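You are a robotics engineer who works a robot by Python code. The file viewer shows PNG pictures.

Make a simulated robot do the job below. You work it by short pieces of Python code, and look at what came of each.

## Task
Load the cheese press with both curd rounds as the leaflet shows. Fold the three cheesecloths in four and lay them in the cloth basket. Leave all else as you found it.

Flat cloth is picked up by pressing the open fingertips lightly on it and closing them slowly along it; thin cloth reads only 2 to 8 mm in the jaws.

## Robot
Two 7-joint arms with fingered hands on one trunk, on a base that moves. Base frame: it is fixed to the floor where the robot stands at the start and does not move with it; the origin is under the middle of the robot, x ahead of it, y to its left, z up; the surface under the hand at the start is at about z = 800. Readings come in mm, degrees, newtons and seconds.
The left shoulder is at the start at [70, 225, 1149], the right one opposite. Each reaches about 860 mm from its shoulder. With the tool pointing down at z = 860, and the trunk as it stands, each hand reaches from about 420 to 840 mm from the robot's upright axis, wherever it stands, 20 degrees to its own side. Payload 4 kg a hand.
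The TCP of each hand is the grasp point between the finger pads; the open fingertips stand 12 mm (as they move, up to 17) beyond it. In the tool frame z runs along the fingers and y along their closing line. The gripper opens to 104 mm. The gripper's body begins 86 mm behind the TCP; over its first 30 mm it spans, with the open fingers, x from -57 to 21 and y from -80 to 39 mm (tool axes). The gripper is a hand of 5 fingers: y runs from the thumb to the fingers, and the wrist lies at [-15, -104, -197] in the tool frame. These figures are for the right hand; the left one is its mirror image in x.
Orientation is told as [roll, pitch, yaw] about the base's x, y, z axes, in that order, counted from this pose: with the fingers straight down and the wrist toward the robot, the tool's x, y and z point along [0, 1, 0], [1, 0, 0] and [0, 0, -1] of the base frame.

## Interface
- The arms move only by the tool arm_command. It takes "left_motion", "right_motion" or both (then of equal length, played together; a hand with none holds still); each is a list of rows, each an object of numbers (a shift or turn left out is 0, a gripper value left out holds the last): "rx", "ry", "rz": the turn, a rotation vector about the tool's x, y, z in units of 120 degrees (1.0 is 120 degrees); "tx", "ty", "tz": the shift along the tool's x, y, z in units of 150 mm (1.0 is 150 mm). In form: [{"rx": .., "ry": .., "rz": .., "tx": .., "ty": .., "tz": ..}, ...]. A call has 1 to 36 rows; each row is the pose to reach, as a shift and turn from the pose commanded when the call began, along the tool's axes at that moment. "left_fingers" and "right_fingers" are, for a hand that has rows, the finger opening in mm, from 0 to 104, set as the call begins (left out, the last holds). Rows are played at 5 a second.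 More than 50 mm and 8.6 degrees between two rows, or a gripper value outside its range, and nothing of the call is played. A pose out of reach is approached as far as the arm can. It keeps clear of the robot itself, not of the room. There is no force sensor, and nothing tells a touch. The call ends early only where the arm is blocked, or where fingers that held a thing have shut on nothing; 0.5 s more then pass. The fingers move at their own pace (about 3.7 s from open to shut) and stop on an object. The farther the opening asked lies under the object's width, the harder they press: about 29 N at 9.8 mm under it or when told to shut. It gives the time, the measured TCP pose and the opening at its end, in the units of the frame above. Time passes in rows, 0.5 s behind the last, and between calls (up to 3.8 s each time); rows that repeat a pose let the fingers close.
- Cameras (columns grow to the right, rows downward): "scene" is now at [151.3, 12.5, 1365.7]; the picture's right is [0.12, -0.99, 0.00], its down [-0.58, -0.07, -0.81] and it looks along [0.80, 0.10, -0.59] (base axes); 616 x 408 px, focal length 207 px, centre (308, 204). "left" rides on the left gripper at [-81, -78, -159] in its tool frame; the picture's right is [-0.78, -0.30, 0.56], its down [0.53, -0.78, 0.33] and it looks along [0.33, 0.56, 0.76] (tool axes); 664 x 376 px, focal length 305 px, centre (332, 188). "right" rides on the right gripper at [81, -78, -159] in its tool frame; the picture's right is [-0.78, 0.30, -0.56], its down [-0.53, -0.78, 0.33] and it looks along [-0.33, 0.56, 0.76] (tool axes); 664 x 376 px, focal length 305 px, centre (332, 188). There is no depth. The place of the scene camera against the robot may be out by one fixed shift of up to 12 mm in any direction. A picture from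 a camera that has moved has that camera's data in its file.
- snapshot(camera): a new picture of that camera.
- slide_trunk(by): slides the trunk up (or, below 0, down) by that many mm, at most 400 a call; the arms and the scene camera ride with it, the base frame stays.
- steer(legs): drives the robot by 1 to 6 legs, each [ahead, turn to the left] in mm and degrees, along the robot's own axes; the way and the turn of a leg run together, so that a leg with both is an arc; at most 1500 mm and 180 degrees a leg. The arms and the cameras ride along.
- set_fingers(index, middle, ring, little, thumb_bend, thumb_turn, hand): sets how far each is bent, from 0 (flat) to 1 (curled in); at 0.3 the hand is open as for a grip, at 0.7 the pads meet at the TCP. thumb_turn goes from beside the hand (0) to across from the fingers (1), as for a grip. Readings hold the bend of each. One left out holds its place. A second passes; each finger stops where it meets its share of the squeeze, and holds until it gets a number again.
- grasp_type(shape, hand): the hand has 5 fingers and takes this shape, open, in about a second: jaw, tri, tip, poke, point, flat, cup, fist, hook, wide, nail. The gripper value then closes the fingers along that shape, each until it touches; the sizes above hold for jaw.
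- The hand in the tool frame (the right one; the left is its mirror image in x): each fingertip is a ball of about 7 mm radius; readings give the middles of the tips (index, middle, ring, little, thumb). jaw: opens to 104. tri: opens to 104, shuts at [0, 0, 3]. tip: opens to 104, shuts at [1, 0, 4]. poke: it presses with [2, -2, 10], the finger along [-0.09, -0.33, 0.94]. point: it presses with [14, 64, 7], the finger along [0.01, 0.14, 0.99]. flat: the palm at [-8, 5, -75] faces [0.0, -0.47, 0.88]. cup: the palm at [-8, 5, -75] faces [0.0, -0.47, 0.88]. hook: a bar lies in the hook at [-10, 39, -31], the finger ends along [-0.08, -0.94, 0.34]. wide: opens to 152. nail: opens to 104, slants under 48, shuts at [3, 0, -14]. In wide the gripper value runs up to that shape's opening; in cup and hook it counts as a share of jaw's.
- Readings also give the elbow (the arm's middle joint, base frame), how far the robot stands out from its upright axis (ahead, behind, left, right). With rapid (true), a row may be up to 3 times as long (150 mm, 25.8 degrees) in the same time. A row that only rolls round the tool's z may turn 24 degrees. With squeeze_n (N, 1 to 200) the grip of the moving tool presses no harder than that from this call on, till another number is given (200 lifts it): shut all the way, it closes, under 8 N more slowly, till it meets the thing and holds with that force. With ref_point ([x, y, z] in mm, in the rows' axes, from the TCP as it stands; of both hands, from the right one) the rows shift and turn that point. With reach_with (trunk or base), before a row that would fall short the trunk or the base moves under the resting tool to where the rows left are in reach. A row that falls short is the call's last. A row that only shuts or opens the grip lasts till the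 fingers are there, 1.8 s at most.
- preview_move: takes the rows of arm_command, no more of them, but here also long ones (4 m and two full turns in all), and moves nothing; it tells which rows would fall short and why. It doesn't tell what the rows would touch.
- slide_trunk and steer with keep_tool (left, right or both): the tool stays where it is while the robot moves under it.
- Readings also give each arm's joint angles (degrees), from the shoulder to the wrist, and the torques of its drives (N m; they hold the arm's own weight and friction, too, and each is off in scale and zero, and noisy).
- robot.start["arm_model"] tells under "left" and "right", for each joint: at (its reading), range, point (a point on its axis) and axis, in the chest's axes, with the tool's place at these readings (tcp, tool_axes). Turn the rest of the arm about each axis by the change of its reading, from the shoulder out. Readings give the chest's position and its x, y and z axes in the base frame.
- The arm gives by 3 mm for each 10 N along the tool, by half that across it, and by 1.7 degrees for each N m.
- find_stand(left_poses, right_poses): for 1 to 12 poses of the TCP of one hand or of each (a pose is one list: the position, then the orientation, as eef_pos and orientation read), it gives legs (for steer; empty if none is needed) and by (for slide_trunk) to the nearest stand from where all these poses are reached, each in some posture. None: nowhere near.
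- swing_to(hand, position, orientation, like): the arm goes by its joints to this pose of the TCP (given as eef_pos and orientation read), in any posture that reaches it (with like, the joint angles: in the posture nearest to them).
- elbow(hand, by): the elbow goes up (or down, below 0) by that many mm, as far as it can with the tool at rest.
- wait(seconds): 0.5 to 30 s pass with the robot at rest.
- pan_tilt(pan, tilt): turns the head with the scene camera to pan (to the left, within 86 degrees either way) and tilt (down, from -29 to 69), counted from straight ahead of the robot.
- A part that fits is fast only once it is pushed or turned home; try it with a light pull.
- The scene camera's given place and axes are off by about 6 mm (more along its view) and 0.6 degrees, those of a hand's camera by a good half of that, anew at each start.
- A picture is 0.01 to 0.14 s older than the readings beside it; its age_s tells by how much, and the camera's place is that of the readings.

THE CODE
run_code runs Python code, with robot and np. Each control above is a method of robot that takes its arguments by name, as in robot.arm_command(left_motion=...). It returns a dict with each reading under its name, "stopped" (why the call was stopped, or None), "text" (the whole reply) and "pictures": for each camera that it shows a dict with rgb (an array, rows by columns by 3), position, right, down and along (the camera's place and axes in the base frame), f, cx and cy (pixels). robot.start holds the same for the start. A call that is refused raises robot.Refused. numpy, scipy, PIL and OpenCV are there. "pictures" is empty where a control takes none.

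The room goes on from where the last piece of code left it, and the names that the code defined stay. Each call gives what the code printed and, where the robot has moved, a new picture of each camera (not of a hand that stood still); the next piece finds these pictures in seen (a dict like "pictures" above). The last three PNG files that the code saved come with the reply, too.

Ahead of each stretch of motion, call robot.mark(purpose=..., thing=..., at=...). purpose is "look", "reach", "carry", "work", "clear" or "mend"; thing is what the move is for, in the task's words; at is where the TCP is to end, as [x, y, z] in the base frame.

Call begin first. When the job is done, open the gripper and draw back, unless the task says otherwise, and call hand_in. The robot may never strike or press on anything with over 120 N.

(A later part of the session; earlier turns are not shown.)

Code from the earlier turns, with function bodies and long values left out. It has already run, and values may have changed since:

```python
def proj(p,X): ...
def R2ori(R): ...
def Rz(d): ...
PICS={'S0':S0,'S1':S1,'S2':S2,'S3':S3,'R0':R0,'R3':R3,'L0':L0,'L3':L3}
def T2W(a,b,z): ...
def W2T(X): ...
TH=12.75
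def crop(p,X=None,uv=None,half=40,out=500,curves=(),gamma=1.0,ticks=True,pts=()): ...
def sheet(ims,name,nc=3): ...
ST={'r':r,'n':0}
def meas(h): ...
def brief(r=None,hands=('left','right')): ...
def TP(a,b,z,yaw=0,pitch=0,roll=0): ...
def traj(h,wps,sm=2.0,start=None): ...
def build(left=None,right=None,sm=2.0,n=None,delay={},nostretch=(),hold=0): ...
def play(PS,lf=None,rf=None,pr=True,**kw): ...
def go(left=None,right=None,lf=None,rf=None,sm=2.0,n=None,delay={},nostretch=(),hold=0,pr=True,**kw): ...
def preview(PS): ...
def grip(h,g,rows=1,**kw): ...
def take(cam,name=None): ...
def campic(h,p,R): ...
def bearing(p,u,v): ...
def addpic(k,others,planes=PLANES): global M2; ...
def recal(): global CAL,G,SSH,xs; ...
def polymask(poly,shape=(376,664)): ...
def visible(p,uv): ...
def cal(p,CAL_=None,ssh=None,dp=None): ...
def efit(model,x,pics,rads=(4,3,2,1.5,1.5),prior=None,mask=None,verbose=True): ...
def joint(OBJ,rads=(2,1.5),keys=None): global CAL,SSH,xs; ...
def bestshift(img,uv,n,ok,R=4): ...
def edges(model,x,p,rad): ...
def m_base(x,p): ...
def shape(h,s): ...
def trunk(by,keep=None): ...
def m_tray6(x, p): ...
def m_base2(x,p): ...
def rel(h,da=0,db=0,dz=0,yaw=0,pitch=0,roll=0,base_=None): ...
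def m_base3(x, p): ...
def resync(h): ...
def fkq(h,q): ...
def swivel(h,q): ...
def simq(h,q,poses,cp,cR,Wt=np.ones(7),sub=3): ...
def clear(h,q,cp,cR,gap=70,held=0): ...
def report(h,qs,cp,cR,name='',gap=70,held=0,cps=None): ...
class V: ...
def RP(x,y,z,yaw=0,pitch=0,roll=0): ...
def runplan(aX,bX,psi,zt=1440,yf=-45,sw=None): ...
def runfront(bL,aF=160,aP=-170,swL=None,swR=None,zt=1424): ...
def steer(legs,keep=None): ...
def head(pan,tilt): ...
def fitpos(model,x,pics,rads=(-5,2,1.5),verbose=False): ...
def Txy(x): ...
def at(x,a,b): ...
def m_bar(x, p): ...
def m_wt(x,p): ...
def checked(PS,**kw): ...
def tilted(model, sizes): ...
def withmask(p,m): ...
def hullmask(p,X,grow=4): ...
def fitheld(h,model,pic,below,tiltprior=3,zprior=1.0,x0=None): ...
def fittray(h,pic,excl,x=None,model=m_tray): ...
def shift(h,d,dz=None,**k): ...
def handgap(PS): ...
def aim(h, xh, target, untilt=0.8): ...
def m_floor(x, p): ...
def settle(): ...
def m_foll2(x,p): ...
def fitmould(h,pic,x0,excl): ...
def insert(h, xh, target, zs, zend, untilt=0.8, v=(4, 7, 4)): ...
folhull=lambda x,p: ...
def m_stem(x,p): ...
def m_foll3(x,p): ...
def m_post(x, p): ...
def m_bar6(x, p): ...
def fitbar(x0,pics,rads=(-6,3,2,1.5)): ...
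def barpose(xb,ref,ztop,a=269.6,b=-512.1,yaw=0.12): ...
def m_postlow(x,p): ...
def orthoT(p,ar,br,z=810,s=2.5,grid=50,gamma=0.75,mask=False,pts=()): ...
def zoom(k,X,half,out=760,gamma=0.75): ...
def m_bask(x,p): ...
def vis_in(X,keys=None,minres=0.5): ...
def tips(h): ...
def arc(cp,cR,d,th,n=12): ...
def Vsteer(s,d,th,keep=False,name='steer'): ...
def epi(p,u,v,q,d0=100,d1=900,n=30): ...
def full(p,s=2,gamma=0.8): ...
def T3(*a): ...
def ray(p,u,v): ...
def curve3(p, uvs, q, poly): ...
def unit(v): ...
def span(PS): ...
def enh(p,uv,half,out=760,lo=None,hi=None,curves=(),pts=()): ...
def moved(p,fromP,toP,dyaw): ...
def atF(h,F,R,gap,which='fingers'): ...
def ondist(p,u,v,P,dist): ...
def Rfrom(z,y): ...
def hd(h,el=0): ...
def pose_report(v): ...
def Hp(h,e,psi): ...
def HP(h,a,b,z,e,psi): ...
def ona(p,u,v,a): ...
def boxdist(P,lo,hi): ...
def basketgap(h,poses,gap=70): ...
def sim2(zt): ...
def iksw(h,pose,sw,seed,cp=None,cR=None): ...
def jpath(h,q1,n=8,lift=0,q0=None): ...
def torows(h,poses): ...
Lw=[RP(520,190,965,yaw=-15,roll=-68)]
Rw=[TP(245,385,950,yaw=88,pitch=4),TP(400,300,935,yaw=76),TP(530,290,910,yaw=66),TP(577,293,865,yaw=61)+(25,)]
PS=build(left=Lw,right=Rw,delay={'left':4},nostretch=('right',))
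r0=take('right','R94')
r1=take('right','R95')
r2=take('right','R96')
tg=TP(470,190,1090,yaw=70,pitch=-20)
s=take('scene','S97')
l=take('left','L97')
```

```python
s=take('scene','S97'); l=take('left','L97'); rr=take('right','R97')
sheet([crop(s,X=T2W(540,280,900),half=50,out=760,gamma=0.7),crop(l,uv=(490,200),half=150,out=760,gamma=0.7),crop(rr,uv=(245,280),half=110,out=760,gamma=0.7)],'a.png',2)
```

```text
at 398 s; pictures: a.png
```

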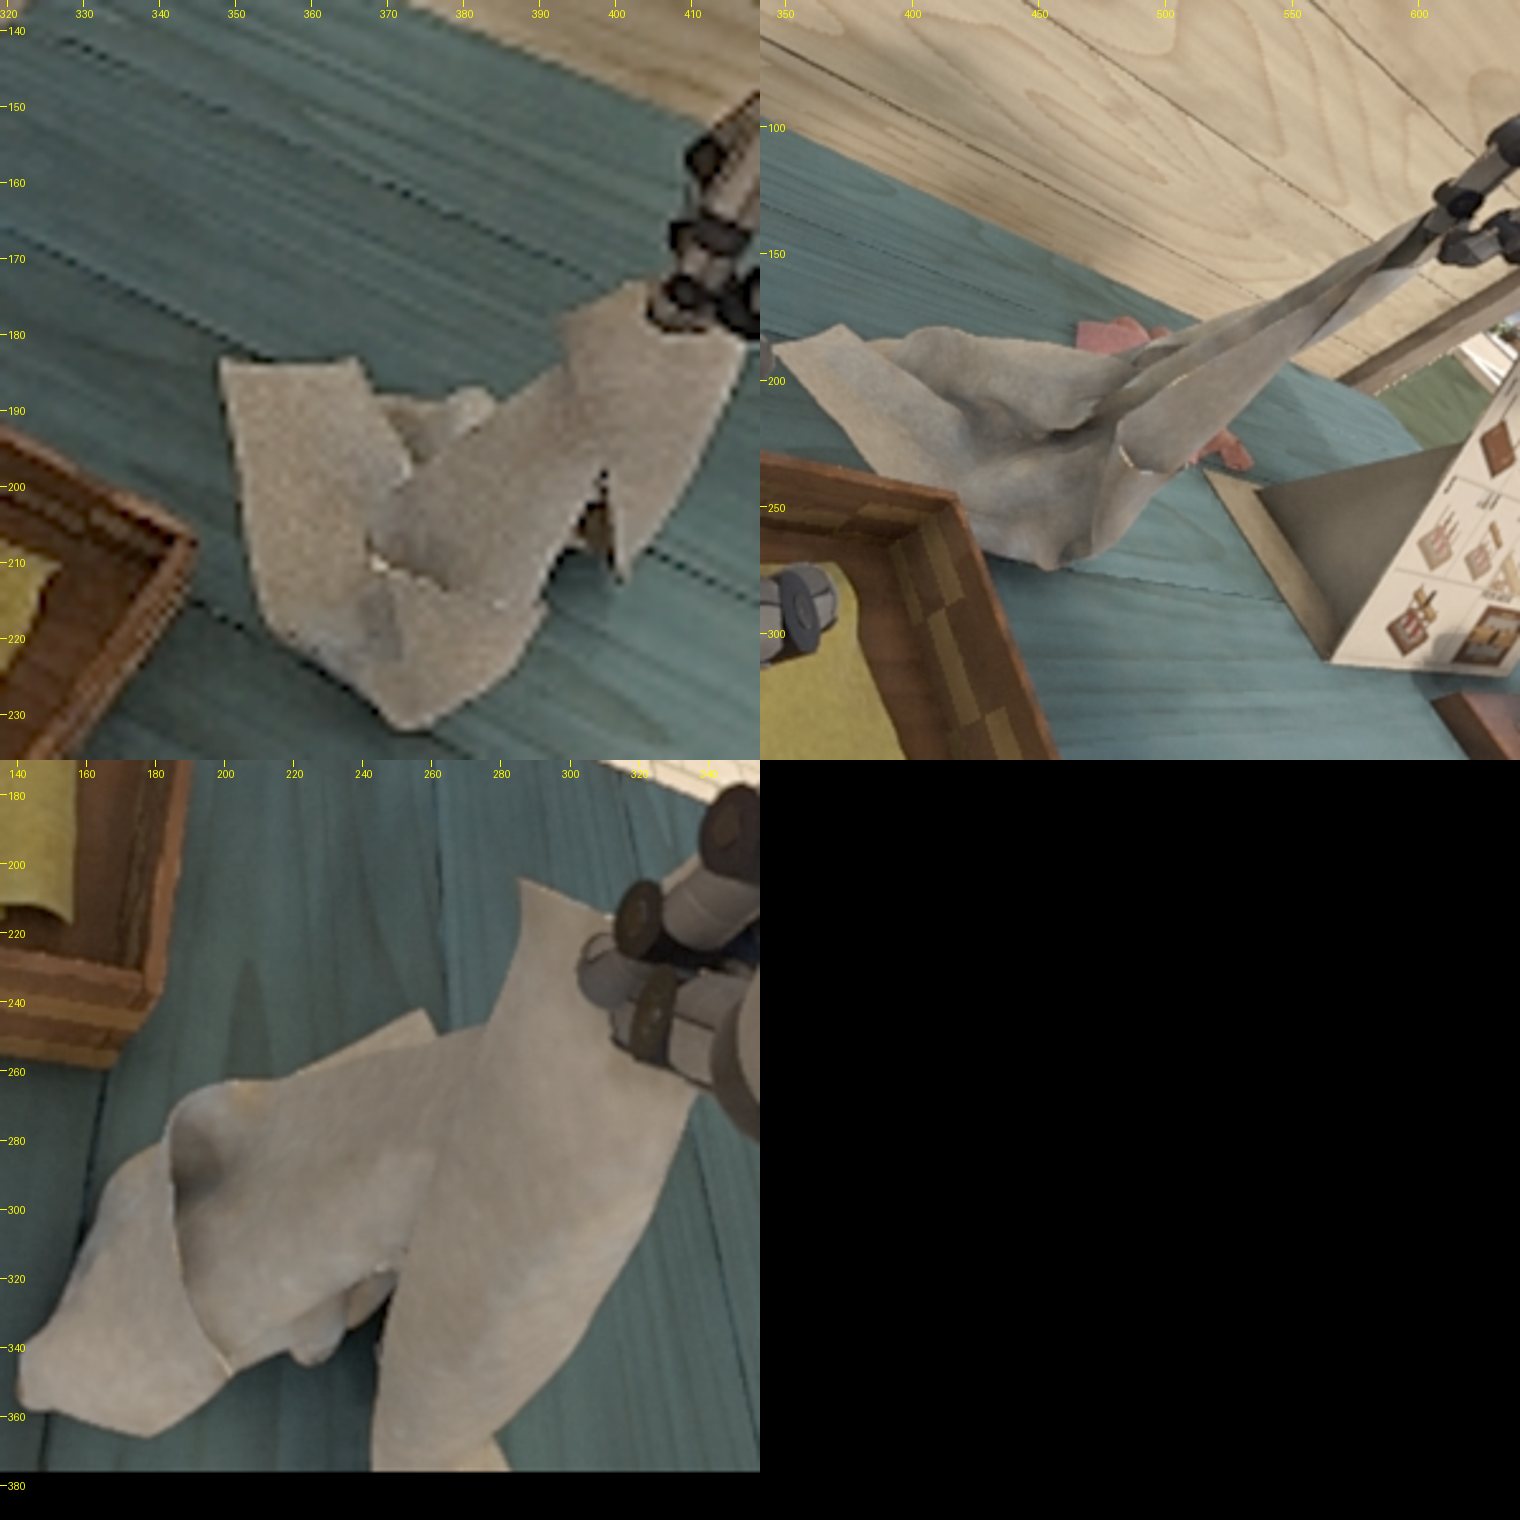

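```python
steer([[-110,-24.4]],keep='right'); trunk(74); head(0,48); settle()
PS=build(right=[TP(430,150,1270,yaw=75,pitch=-22)+(30,),TP(340,110,1305,yaw=80,pitch=-22)+(20,)],sm=3)
print(handgap(PS)); checked(PS)
```

```text
t 402.6 chest [-171.7, 89.7, 1296.9] hd 12.13
left T [374.2 310.3 964.7] oriT [-68.3   0.  -15.8] err [0. 0. 0.] gap 48.6 q [ 28  52 -46  81 139 -46 -18] elbT [  39  600 1115]
right T [ 470.7  185.8 1089.3] oriT [  0.  -20.   69.6] err [0. 0. 0.] gap 0.0 q [ 72  21 -71  77  93 -44 -26] elbT [ 220 -205 1206]
axis T [-147.7  125.4 1296.9] hdT -0.62 [-168.2, 87.8, 12.0]
t 404.0 chest [-171.1, 89.5, 1371.6] hd 12.14
left T [ 374.4  310.4 1037.5] oriT [-68.3   0.1 -15.8] err [0. 0. 0.] gap 48.6 q [ 28  52 -46  80 139 -46 -18] elbT [  39  600 1189]
right T [ 471.2  186.  1162.5] oriT [  0.1 -19.9  69.5] err [0. 0. 0.] gap 0.0 q [ 72  21 -71  77  93 -44 -26] elbT [ 220 -204 1279]
left settled by [-0.1 -0.7  1.2]; right settled by [0.  0.2 1. ]; 
145.83657191713775
right(13)    arm leaf 279 post 263 | hand leaf 288 post 465 wall 424 | marg 37 J4 | L 414-523 | sw 69..70 end 69 [ 79  41 -61 107 106 -56 -19]
t 408.6 chest [-171.3, 89.5, 1371.1] hd 12.14
right T [ 339.8  108.7 1304.7] oriT [  0.2 -22.1  79.8] err [-0.2 -1.3 -0.3] gap 0.0 q [ 79  41 -61 107 106 -56 -19] elbT [ 175 -307 1330]
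at 409 s; pictures: scene, right, left
```

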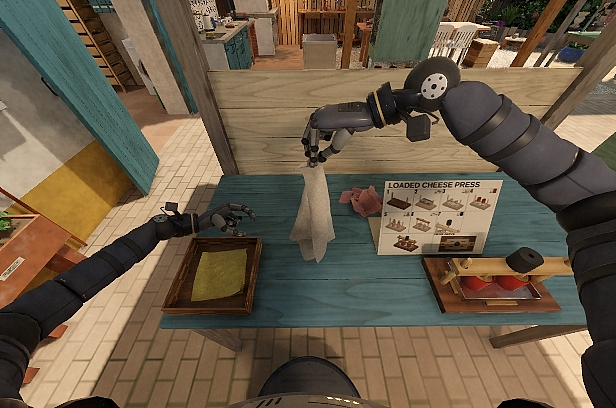

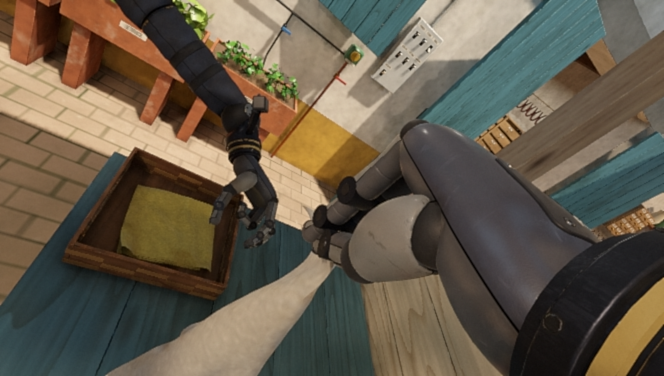

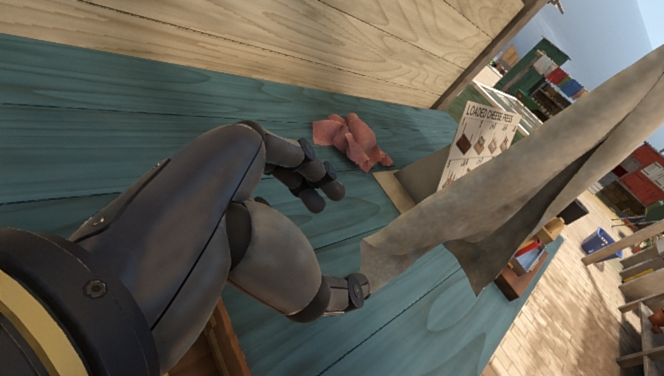

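```python
s=take('scene','S98'); l=take('left','L98'); rr=take('right','R98')
crop(s,X=T2W(340,110,1080),half=70,out=900,gamma=0.75).save('a.png'); full(l).save('b.png'); full(rr).save('c.png'); print(ST['r']['right_fingertips'])
```

```text
[[9.8, -1.2, 3.2], [-10.7, 0.7, 4.1], [-25.1, -5.0, -65.4], [-37.5, -6.0, -69.9], [0.0, -4.1, 2.2]]
at 410 s; pictures: a.png, b.png, c.png
```

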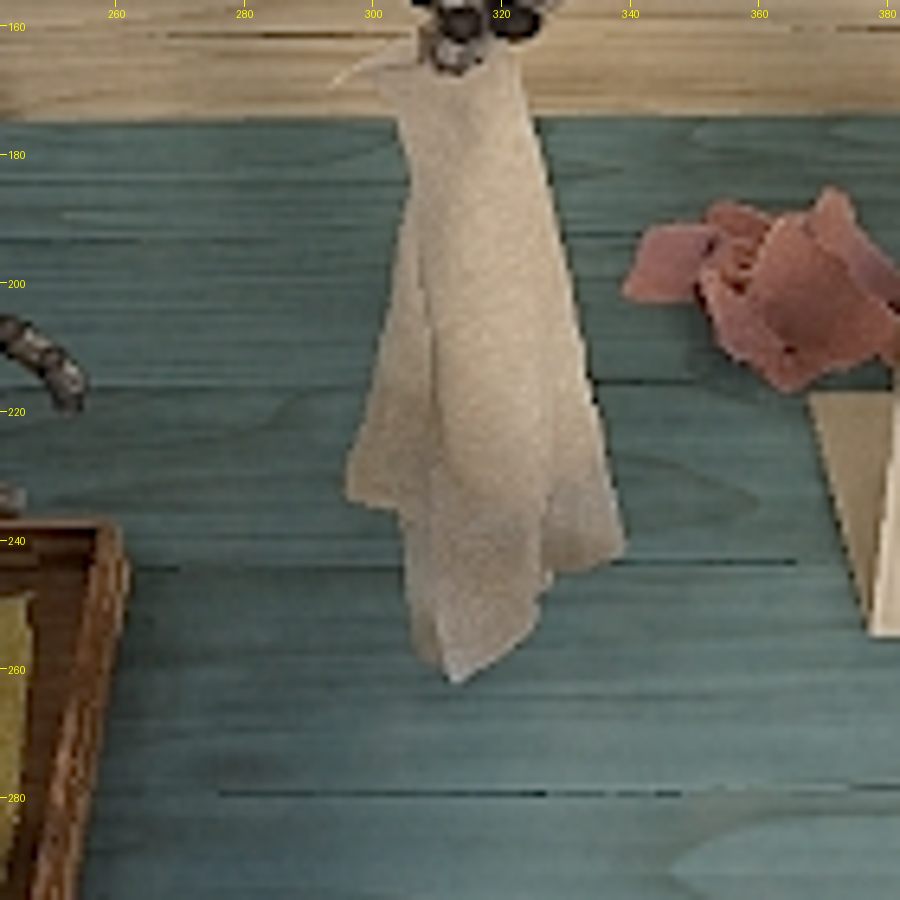

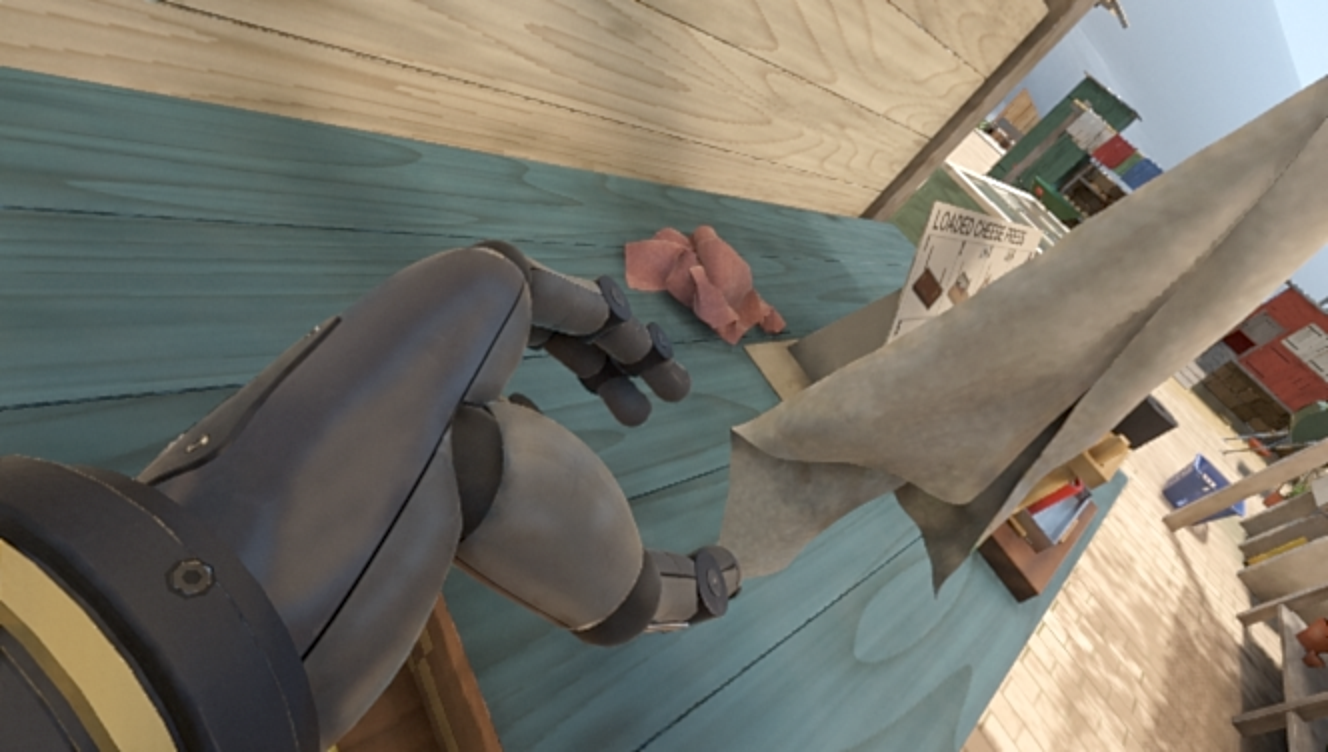

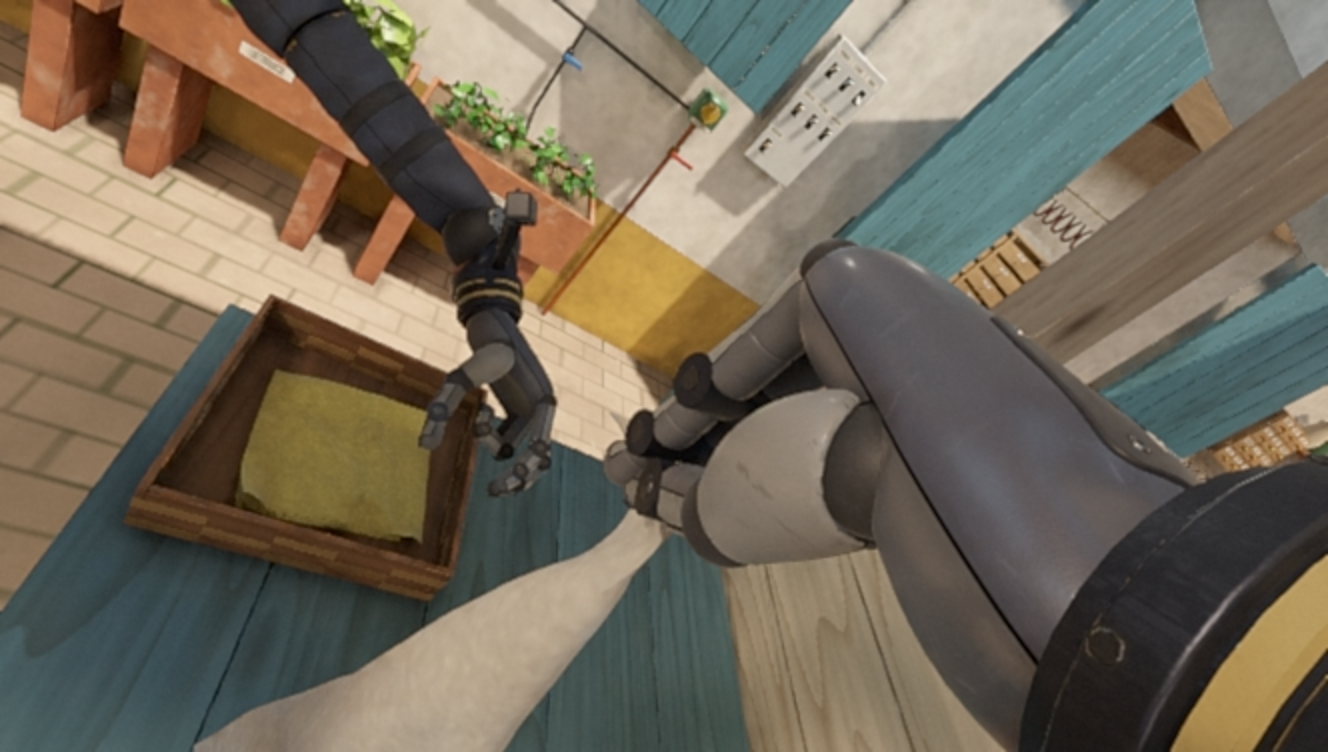

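```python
PR=W2T(meas('right')[0]); print(PR)
for nm,a,b in [('near',(313,262.3),(468,298)),('leftfold',(295.7,233),(366,213))]:
    X,e=T3((s,*a),(l,*b)); print(nm,X.round(1),e,round(np.linalg.norm(X-PR)))
cs=[epi(l,*uv,s,200,600) for uv in [(468,298),(483,277),(505,250),(460,265),(447,245),(536,207)]]
sheet([enh(s,(316,235),35,curves=cs),crop(l,uv=(480,250),half=75,out=760,gamma=0.65),crop(s,uv=(312,180),half=30,out=760,gamma=0.75),crop(l,uv=(580,130),half=95,out=760,gamma=0.7)],'a.png',2)
```

```text
[ 339.77  108.69 1304.7 ]
near [281.8 106.3 969.6] 0.3 340
leftfold [412.2 163.5 952.7] 8.0 364
at 410 s; pictures: a.png
```

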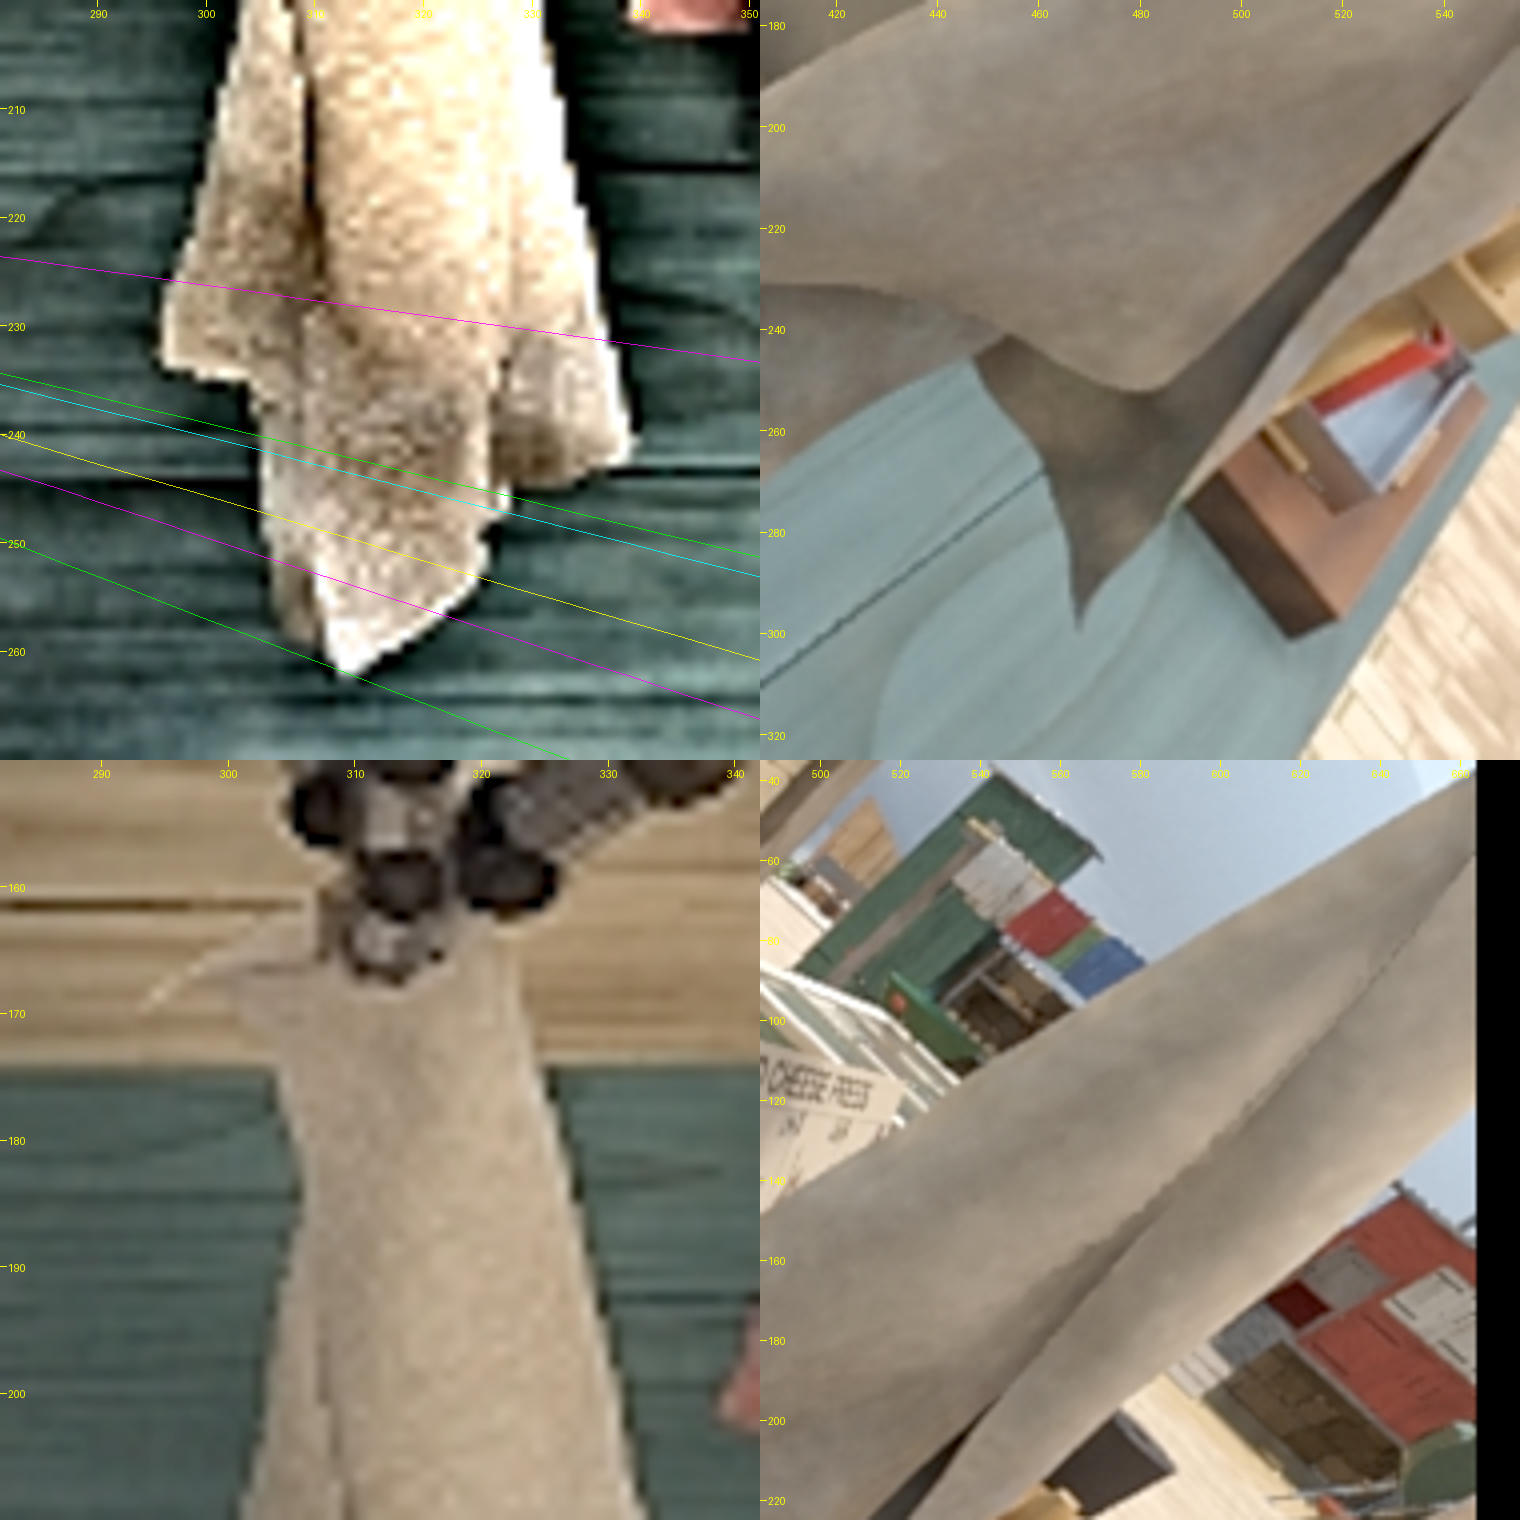

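```python
D,_=T3((s,313,262.3),(l,468,298))
e1=curve3(l,[(475,288),(485,276),(495,261),(510,240)],s,[(313,262.3),(311,258),(310,250),(309,240),(309.5,229)])
e2=curve3(l,[(466,285),(462,268),(455,256)],s,[(313,262.3),(319,258.5),(324.5,253.5),(325.5,249),(326,243)])
E1=unit(e1[1]-D); E2=unit(e2[1]-D); n=unit(np.cross(E1,E2)); print(E1.round(2),E2.round(2),np.degrees(np.arccos(E1@E2)).round(),n.round(2))
o,d=ray(l,482,252)
for tt in range(330,460,15): X=o+d*tt; print(np.round(W2T(X)),np.round(proj(s,X),1),round(np.linalg.norm(W2T(X)-PR)))
```

```text
(475, 288) [288.5 112.8 988. ] 0.05
(485, 276) [ 294.4  114.7 1007.1] 0.03
(495, 261) [ 302.4  116.4 1027. ] 0.05
(510, 240) [ 312.3  118.3 1053.5] 0.08
(466, 285) [293.1  89.9 968.4] 0.05
(462, 268) [310.3  70.8 967.4] 0.07
(455, 256) [326.5  65.6 966.9] 0.05
[0.31 0.21 0.93] [ 0.63 -0.78 -0.05] 91.0 [ 0.71  0.6  -0.37]
[ 317.  147. 1036.] [299.2 240.9] 273
[ 317.  134. 1030.] [303.9 242.1] 277
[ 316.  120. 1024.] [308.5 243.3] 282
[ 316.  106. 1017.] [313.  244.5] 288
[ 315.   93. 1011.] [317.5 245.6] 295
[ 315.   79. 1005.] [322.  246.8] 302
[314.  65. 999.] [326.3 247.9] 310
[314.  51. 993.] [330.6 249. ] 318
[313.  38. 987.] [334.9 250.1] 327
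at 410 s; pictures: none, as the robot has not moved
```

```python
zT=unit(E2+np.array([0,-0.12,-0.15])); Rg=Rfrom(zT,n+np.array([0.1,-0.1,0.15]))
g=D+16*E1+16*E2-3.5*zT; pre=g-60*unit(zT+0.6*unit(E1+E2))
print(g.round(1),pre.round(1),np.round(R2ori(Rz(-TH)@Rg)))
robot.mark(purpose='reach',thing='second corner of the white cheesecloth',at=list(map(float,T2W(*g))))
PS=build(left=[(T2W(pre[0]+5,pre[1]+45,pre[2]+10),Rg),(T2W(*pre),Rg,25)],sm=2)
print(handgap(PS),basketgap('left',PS['left'],44)); checked(PS,lf=44)
s=take('scene','S99'); l=take('left','L99')
sheet([crop(s,X=T2W(*D),half=35,out=760,gamma=0.75,pts=[T2W(*D)]),crop(l,uv=(370,215),half=95,out=760,gamma=0.7,pts=[T2W(*D)])],'a.png',2)
```

```text
[294.8 100.  984.3] [254.6 143.8 976.1] [-80.  12.  37.]
263.40173253498506 92.1
left(12)     arm leaf 516 post 577 | hand leaf 354 post 454 wall 516 | marg 20 J5 | L 375-505 | sw -4..78 end -4 [-24  14 -32 112 119  20 -24]
t 412.9 chest [-171.5, 89.3, 1370.3] hd 12.14
left T [254.6 143.8 975.6] oriT [-79.3  12.   37.2] err [-0.  -0.1 -0.5] gap 44.0 q [-22  17 -35 112 118  24 -20] elbT [-179  435 1069]
at 413 s; pictures: scene, left, a.png
```

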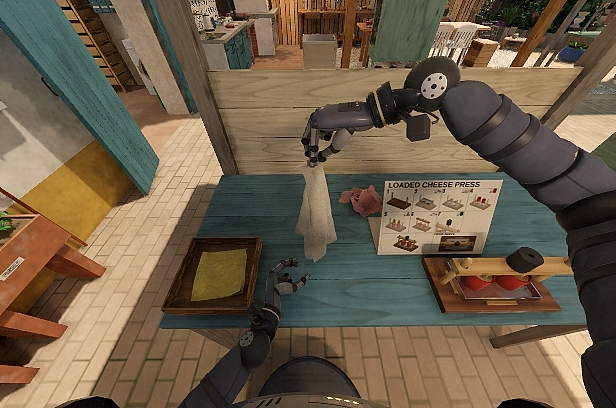

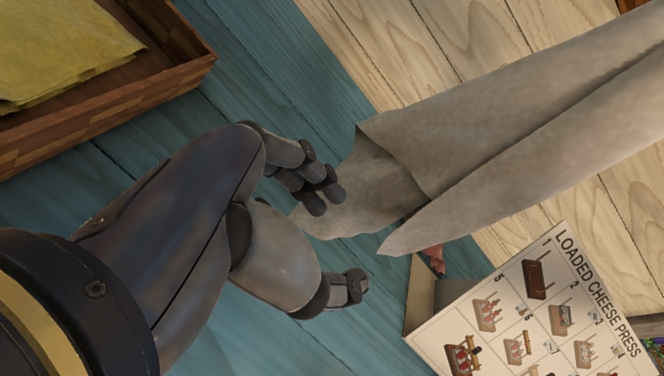

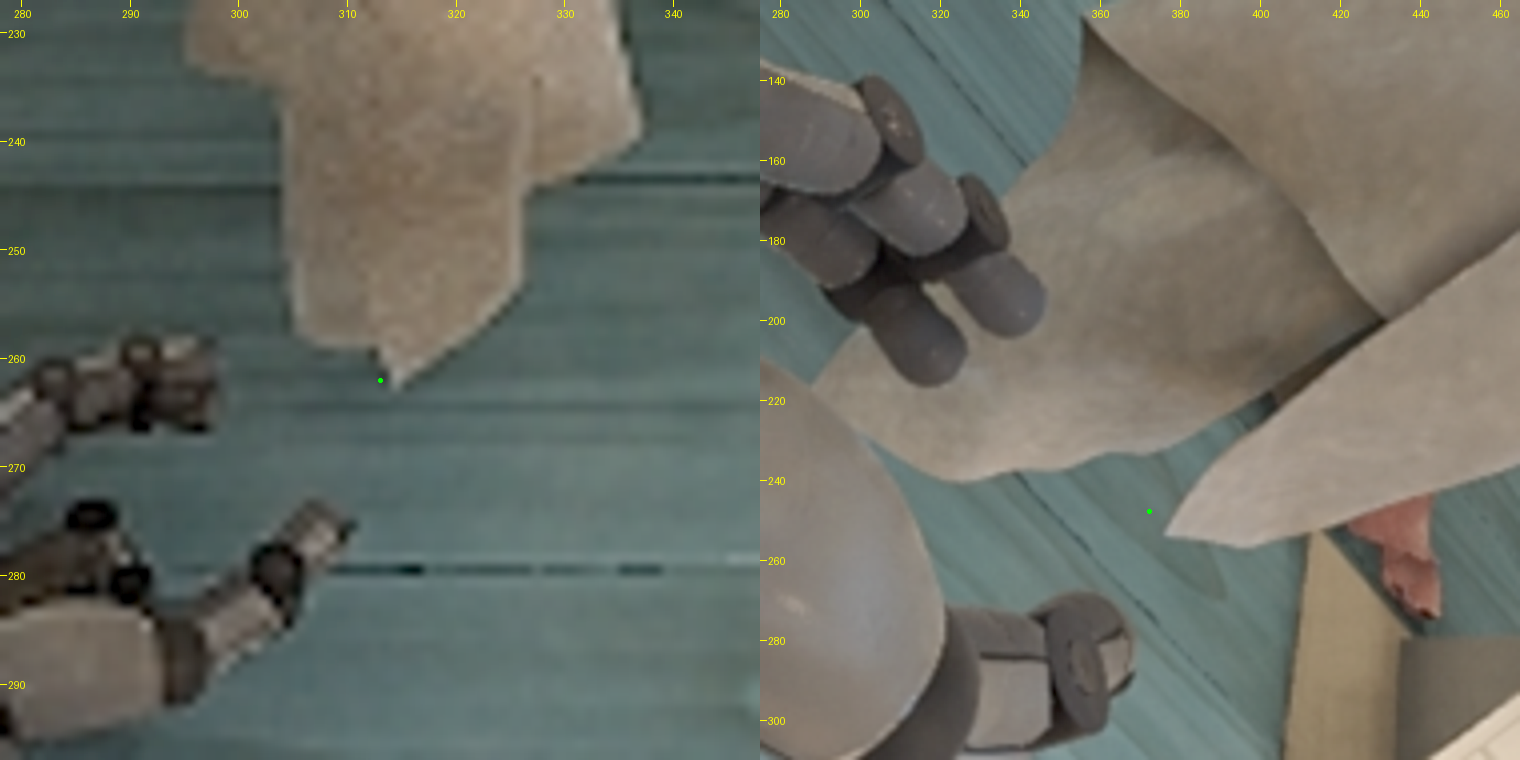

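```python
D2,e=T3((s,314.5,263),(l,376,254)); print(D2.round(1),e,np.linalg.norm(D2-PR))
X=ondist(l,376,254,T2W(*PR),340); print([W2T(x).round(1) for x in X])
D2=D+np.clip(D2-D,-6,6)
g=D2+17*E1+17*E2-3.5*zT
checked(build(left=[(T2W(*g),Rg,16)],sm=1.5))
l0=take('left','L100')
grip('left',0,rows=4,squeeze_n=15); print(ST['r']['left_fingertips'])
l=take('left','L101')
sheet([crop(p,uv=(350,225),half=75,out=760,gamma=0.7) for p in (l0,l)],'a.png',2)
```

```text
[278.4 102.1 970.6] 0.5 339.7134812993521
[array([  87.6,  249.1, 1124.9]), array([279.4, 101.8, 970.2])]
left(6)      arm leaf 463 post 519 | hand leaf 300 post 403 wall 620 | marg 32 J4 | L 392-412 | sw 0..0 end 0 [-13  11 -40 107 124  29 -27]
t 414.5 chest [-171.3, 89.6, 1370.8] hd 12.14
left T [292.8  95.3 985.5] oriT [-79.3  12.1  37.2] err [ 0.4  0.1 -0.7] gap 44.0 q [-12  12 -42 107 123  30 -25] elbT [-128  407 1050]
t 417.4 chest [-171.4, 89.3, 1370.8] hd 12.14
left T [292.4  95.3 985.7] oriT [-79.3  12.1  37.2] err [ 0.1  0.1 -0.5] gap 0.0 q [-12  12 -42 107 123  30 -25] elbT [-128  407 1050]
[[-9.8, 4.7, 4.6], [8.9, 4.0, 4.2], [24.1, -7.1, -62.5], [35.4, -8.0, -68.2], [-1.2, -5.8, 3.1]]
at 417 s; pictures: scene, left, a.png
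```

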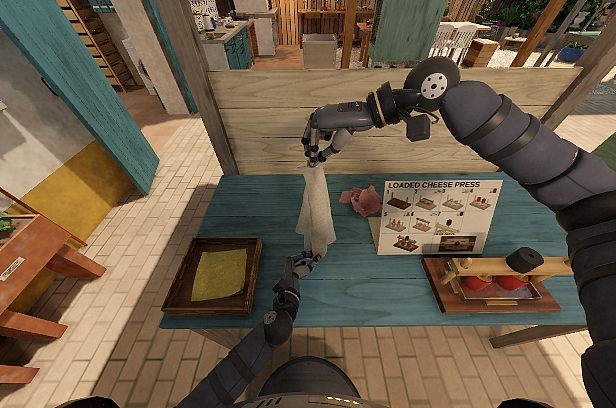

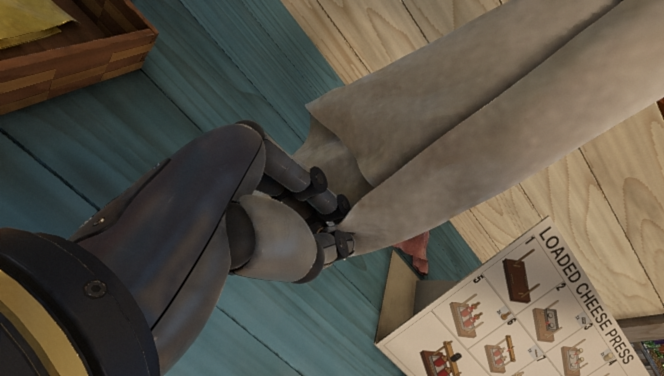

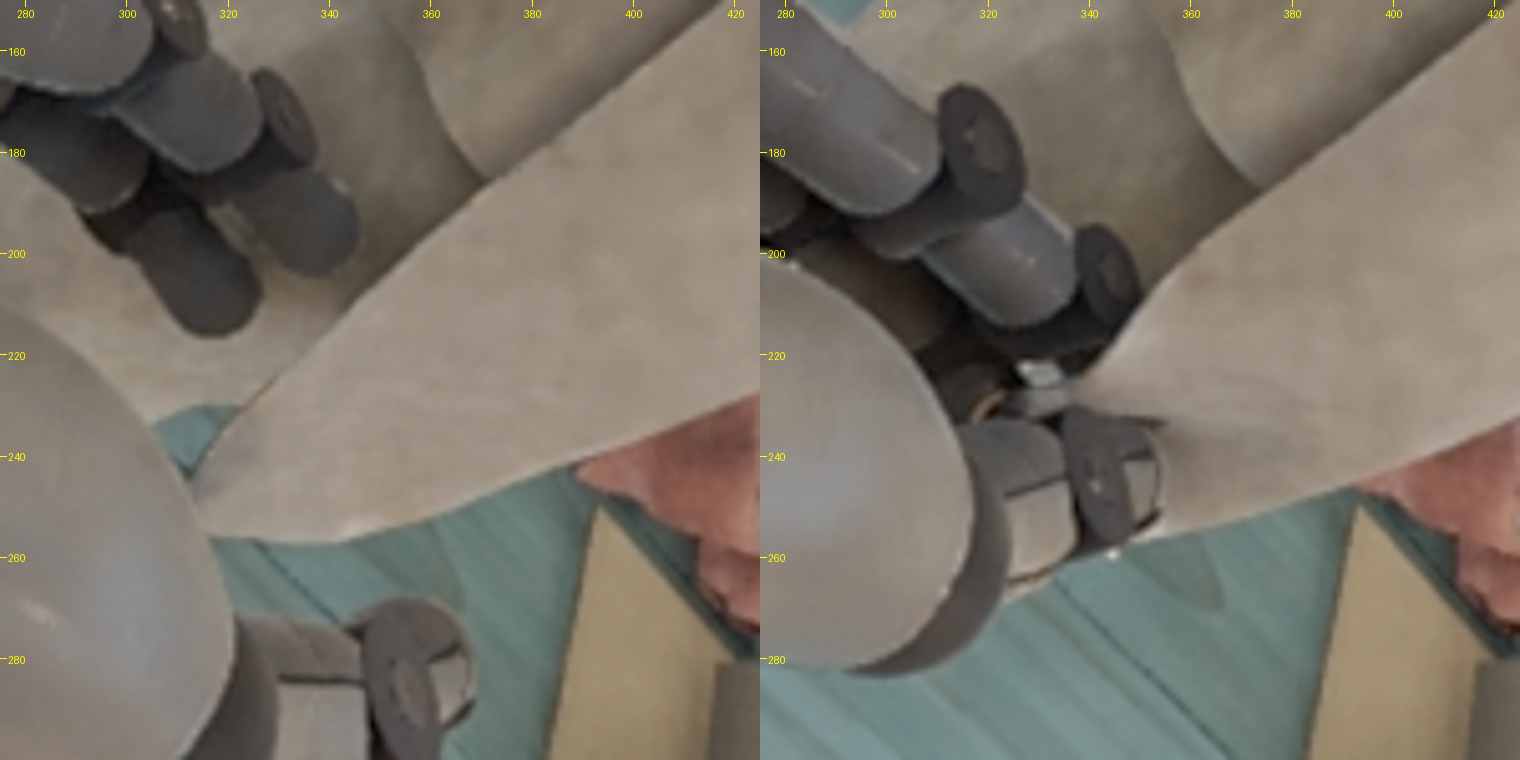

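```python
def HQ(h,a,b,z,e,psi):   # the pinch whose side edge leaves on the little finger's side (right hand)
    R=Hp(h,e,psi); return (T2W(a,b,z),R@np.diag([-1.,-1,1]))
bL,bR=255,-65
Rw=[TP(365,20,1280,yaw=45,pitch=-12,roll=25),HQ('right',390,bR,1174,35,25)]
Lw=[TP(345,205,1070,yaw=8,pitch=-5,roll=-55),TP(390,bL,1200,yaw=-15,pitch=-25,roll=-25)]
PS=build(left=[w+(22,6.5) for w in Lw],right=[w+(22,6.5) for w in Rw],sm=3); print(span(PS),handgap(PS))
vr=V('right').go(Rw,'R spread').go([HQ('right',360,bR,1112,38,30),HQ('right',185,bR,945,50,40)],'R half').go([HQ('right',268,bR,890,62,60),HQ('right',305,bR,823,68,80)],'R fold'); pose_report(vr)
vl=V('left').go(Lw,'L spread'); pose_report(vl); vl.go([TP(360,bL,1138,yaw=-20,pitch=-20,roll=-22),TP(185,bL,972,yaw=-25,pitch=0,roll=-20)],'L half'); pose_report(vl); vl.go([TP(290,bL,908,yaw=-15,pitch=10,roll=-8),TP(335,bL,822,yaw=-10,pitch=18,roll=3)],'L fold'); pose_report(vl)
print(basketgap('left',[TP(335,bL,822,yaw=-10,pitch=18,roll=3)],26))
```

```text
[320. 313. 303. 293. 286. 282. 280. 279. 277. 275. 273. 271. 269. 271.
 275. 281. 290. 301. 311. 318. 321.] 220.54892755646466
R spread (17) arm leaf 313 post 283 | hand leaf 150 post 268 wall 505 | marg 31 J4 | L 388-419 | sw 70..86 end 86 [ 68  69 -74 113  82 -40  84]
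R half (10)  arm leaf 307 post 233 | hand leaf 150 post 181 wall 515 | marg 12 J4 | L 299-385 | sw 87..100 end 100 [ 33  71 -87 131  11 -48 136]
R fold (8)   arm leaf 206 post 173 | hand leaf 79 post 191 wall 553 | marg 13 J4 | L 305-483 | sw 77..98 end 77 [ 42  36 -82  89  37 -79 142]
      elbow [ 106. -279. 1164.] wrist [ 272.  -46. 1044.]
L spread (13) arm leaf 469 post 527 | hand leaf 304 post 409 wall 508 | marg -53 J5 | L 334-406 | sw 6..88 end 88 [  75   67  -84  124  217   29 -107]
      elbow [  72.  643. 1333.] wrist [ 253.  392. 1312.]
L half (10)  arm leaf 617 post 702 | hand leaf 424 post 567 wall 512 | marg -53 J5 | L 295-335 | sw 89..98 end 98 [  49   67  -97  132  196   35 -104]
      elbow [  36.  645. 1274.] wrist [ 125.  373. 1152.]
L fold (8)   arm leaf 423 post 566 | hand leaf 343 post 483 wall 545 | marg -55 J5 | L 304-503 | sw 91..97 end 92 [  56   31 -102   84  219   53 -115]
      elbow [ 169.  498. 1205.] wrist [ 298.  266. 1042.]
8.7
at 417 s; pictures: none, as the robot has not moved
```

```python
for w1 in [TP(345,190,1050,yaw=-10,pitch=5,roll=-75),TP(345,190,1050,yaw=-10,pitch=15,roll=-70),TP(345,190,1050,yaw=-10,pitch=25,roll=-65),TP(350,200,1070,yaw=-5,pitch=20,roll=-55),TP(350,200,1070,yaw=5,pitch=25,roll=-45)]:
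    vl=V('left').go([w1],'w1 '+str(np.round(R2ori(Rz(-TH)@w1[1])))).go([TP(390,bL,1200,yaw=-15,pitch=-20,roll=-25)],'   spread')
```

```text
w1 [-75.   5. -10.] (9) arm leaf 468 post 528 | hand leaf 303 post 408 wall 547 | marg 1 J5 | L 398-451 | sw 6..85 end 85 [ 40  53 -74  98 162 -16 -25]
   spread (10) arm leaf 565 post 705 | hand leaf 355 post 532 wall 505 | marg -6 J3 | L 343-446 | sw 86..128 end 128 [ 132   47 -153  122  166   18  -27]
w1 [-70.  15. -10.] (9) arm leaf 468 post 528 | hand leaf 303 post 408 wall 545 | marg -26 J5 | L 389-442 | sw 6..105 end 105 [  70   53 -109  100  190  -11  -35]
   spread (10) arm leaf 561 post 704 | hand leaf 353 post 530 wall 505 | marg -25 J5 | L 343-437 | sw 105..121 end 121 [ 127   53 -145  122  183   17  -49]
w1 [-65.  25. -10.] (10) arm leaf 468 post 527 | hand leaf 303 post 408 wall 543 | marg -60 J5 | L 381-444 | sw 6..127 end 127 [  96   41 -140  100  223  -15  -48]
   spread (10) arm leaf 552 post 702 | hand leaf 353 post 529 wall 505 | marg -58 J5 | L 343-439 | sw 113..127 end 113 [ 120   58 -135  122  201   19  -72]
w1 [-55.  20.  -5.] (9) arm leaf 469 post 528 | hand leaf 304 post 409 wall 540 | marg -105 J5 | L 369-414 | sw 7..100 end 100 [  77   54 -105  107  270   18 -112]
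   spread (9) arm leaf 558 post 704 | hand leaf 366 post 545 wall 505 | marg -102 J5 | L 343-410 | sw 94..100 end 94 [  89   65  -98  122  225   29 -107]
w1 [-45.  25.   5.] (10) arm leaf 468 post 526 | hand leaf 303 post 408 wall 542 | marg -82 J5 | L 356-405 | sw 6..77 end 77 [ 54  51 -70 111 246  49 -95]
   spread (9) arm leaf 544 post 686 | hand leaf 372 post 542 wall 505 | marg -81 J5 | L 343-394 | sw 77..80 end 80 [  63   64  -67  122  232   38 -122]
at 417 s; pictures: none, as the robot has not moved
```

```python
tgt=TP(390,bL,1200,yaw=-15,pitch=-20,roll=-25)
for sw in (35,50,65):
    q1,c=iksw('left',tgt,sw,[50,40,-50,120,50,-70,20]); print(sw,q1.round(),c)
    W=jpath('left',q1,10); print([np.round(W2T(w[0])).astype(int).tolist() for w in W[::2]])
    vl=V('left').go(W,'jp')
for w1 in [TP(345,190,1050,yaw=-10,pitch=-10,roll=-80),TP(345,190,1050,yaw=0,pitch=-25,roll=-80),TP(345,190,1050,yaw=-20,pitch=-20,roll=-80),TP(330,170,1020,yaw=-15,pitch=-10,roll=-85)]:
    vl=V('left').go([w1],'w1 '+str(np.round(R2ori(Rz(-TH)@w1[1])))).go([TP(380,240,1150,yaw=-35,pitch=-35,roll=-35),tgt],'   spread')
```

```text
35 [ 26.  33. -13. 122.  50. -71.  27.] 0.0
[[318, 97, 1046], [332, 95, 1137], [327, 100, 1177], [339, 133, 1182], [372, 205, 1188]]
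jp (17)      arm leaf 464 post 522 | hand leaf 301 post 404 wall 505 | marg -7 J5 | L 343-410 | sw 3..125 end 125 [ 131   50 -150  122  172   18  -35]
50 [ 31.  45. -24. 122.  53. -60.  36.] 0.0
[[316, 98, 1042], [328, 97, 1128], [324, 103, 1167], [334, 136, 1174], [369, 207, 1184]]
jp (17)      arm leaf 464 post 522 | hand leaf 301 post 404 wall 505 | marg -6 J5 | L 343-411 | sw 3..126 end 126 [ 131   49 -151  122  170   18  -33]
65 [ 41.  56. -40. 122.  54. -49.  46.] 0.0
[[315, 96, 1041], [324, 91, 1125], [318, 97, 1162], [329, 133, 1168], [366, 206, 1181]]
jp (17)      arm leaf 464 post 522 | hand leaf 301 post 404 wall 505 | marg -5 J5 | L 343-411 | sw 3..126 end 126 [ 132   49 -152  122  169   18  -32]
w1 [-80. -10. -10.] (9) arm leaf 467 post 527 | hand leaf 303 post 408 wall 540 | marg 28 J5 | L 408-476 | sw 5..54 end 54 [ 12  37 -34  91 136 -34 -25]
   spread (13) arm leaf 560 post 704 | hand leaf 357 post 533 wall 503 | marg 21 J4 | L 343-474 | sw 54..74 end 69 [ 46  58 -46 122  54 -46  49]
w1 [-80. -25.  -0.] (9) arm leaf 466 post 526 | hand leaf 303 post 408 wall 543 | marg 36 J2 | L 412-471 | sw 4..23 end 23 [ -1  16 -10  92 119 -43 -37]
   spread (12) arm leaf 553 post 689 | hand leaf 366 post 528 wall 503 | marg 21 J4 | L 343-468 | sw 25..51 end 49 [ 30  44 -23 122  53 -61  36]
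w1 [-80. -20. -20.] (11) arm leaf 466 post 526 | hand leaf 303 post 407 wall 530 | marg 33 J5 | L 412-519 | sw 4..41 end 41 [ 14  27 -25  79 130 -56 -33]
   spread (12) arm leaf 554 post 713 | hand leaf 351 post 528 wall 503 | marg 21 J4 | L 343-513 | sw 42..63 end 59 [ 36  52 -33 122  54 -53  42]
w1 [-85. -10. -15.] (10) arm leaf 466 post 526 | hand leaf 302 post 407 wall 551 | marg 32 J5 | L 412-512 | sw 4..42 end 42 [ 10  27 -28  81 132 -48 -28]
   spread (13) arm leaf 537 post 688 | hand leaf 333 post 505 wall 503 | marg 21 J4 | L 343-508 | sw 43..66 end 61 [ 38  53 -36 122  54 -52  44]
at 417 s; pictures: none, as the robot has not moved
```

```python
import inspect
print(brief(ST['r']) if True else '')
```

```text
t 417.4 chest [-171.4, 89.3, 1370.8] hd 12.14
left T [292.4  95.3 985.7] oriT [-79.3  12.1  37.2] err [ 0.1  0.1 -0.5] gap 0.0 q [-12  12 -42 107 123  30 -25] elbT [-128  407 1050]
right T [ 339.7  108.6 1304.7] oriT [  0.2 -22.1  79.8] err [-0.3 -1.4 -0.3] gap 0.0 q [ 79  41 -61 107 106 -56 -19] elbT [ 175 -307 1330]
None
at 417 s; pictures: none, as the robot has not moved
```

```python
s=take('scene'); l=take('left'); rr=take('right')
full(s,2).save('s.png'); full(l,1.5).save('l.png'); full(rr,1.5).save('r.png')
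print(list(PICS)[-3:])
```

```text
['S207', 'L208', 'R209']
at 417 s; pictures: s.png, l.png, r.png
```

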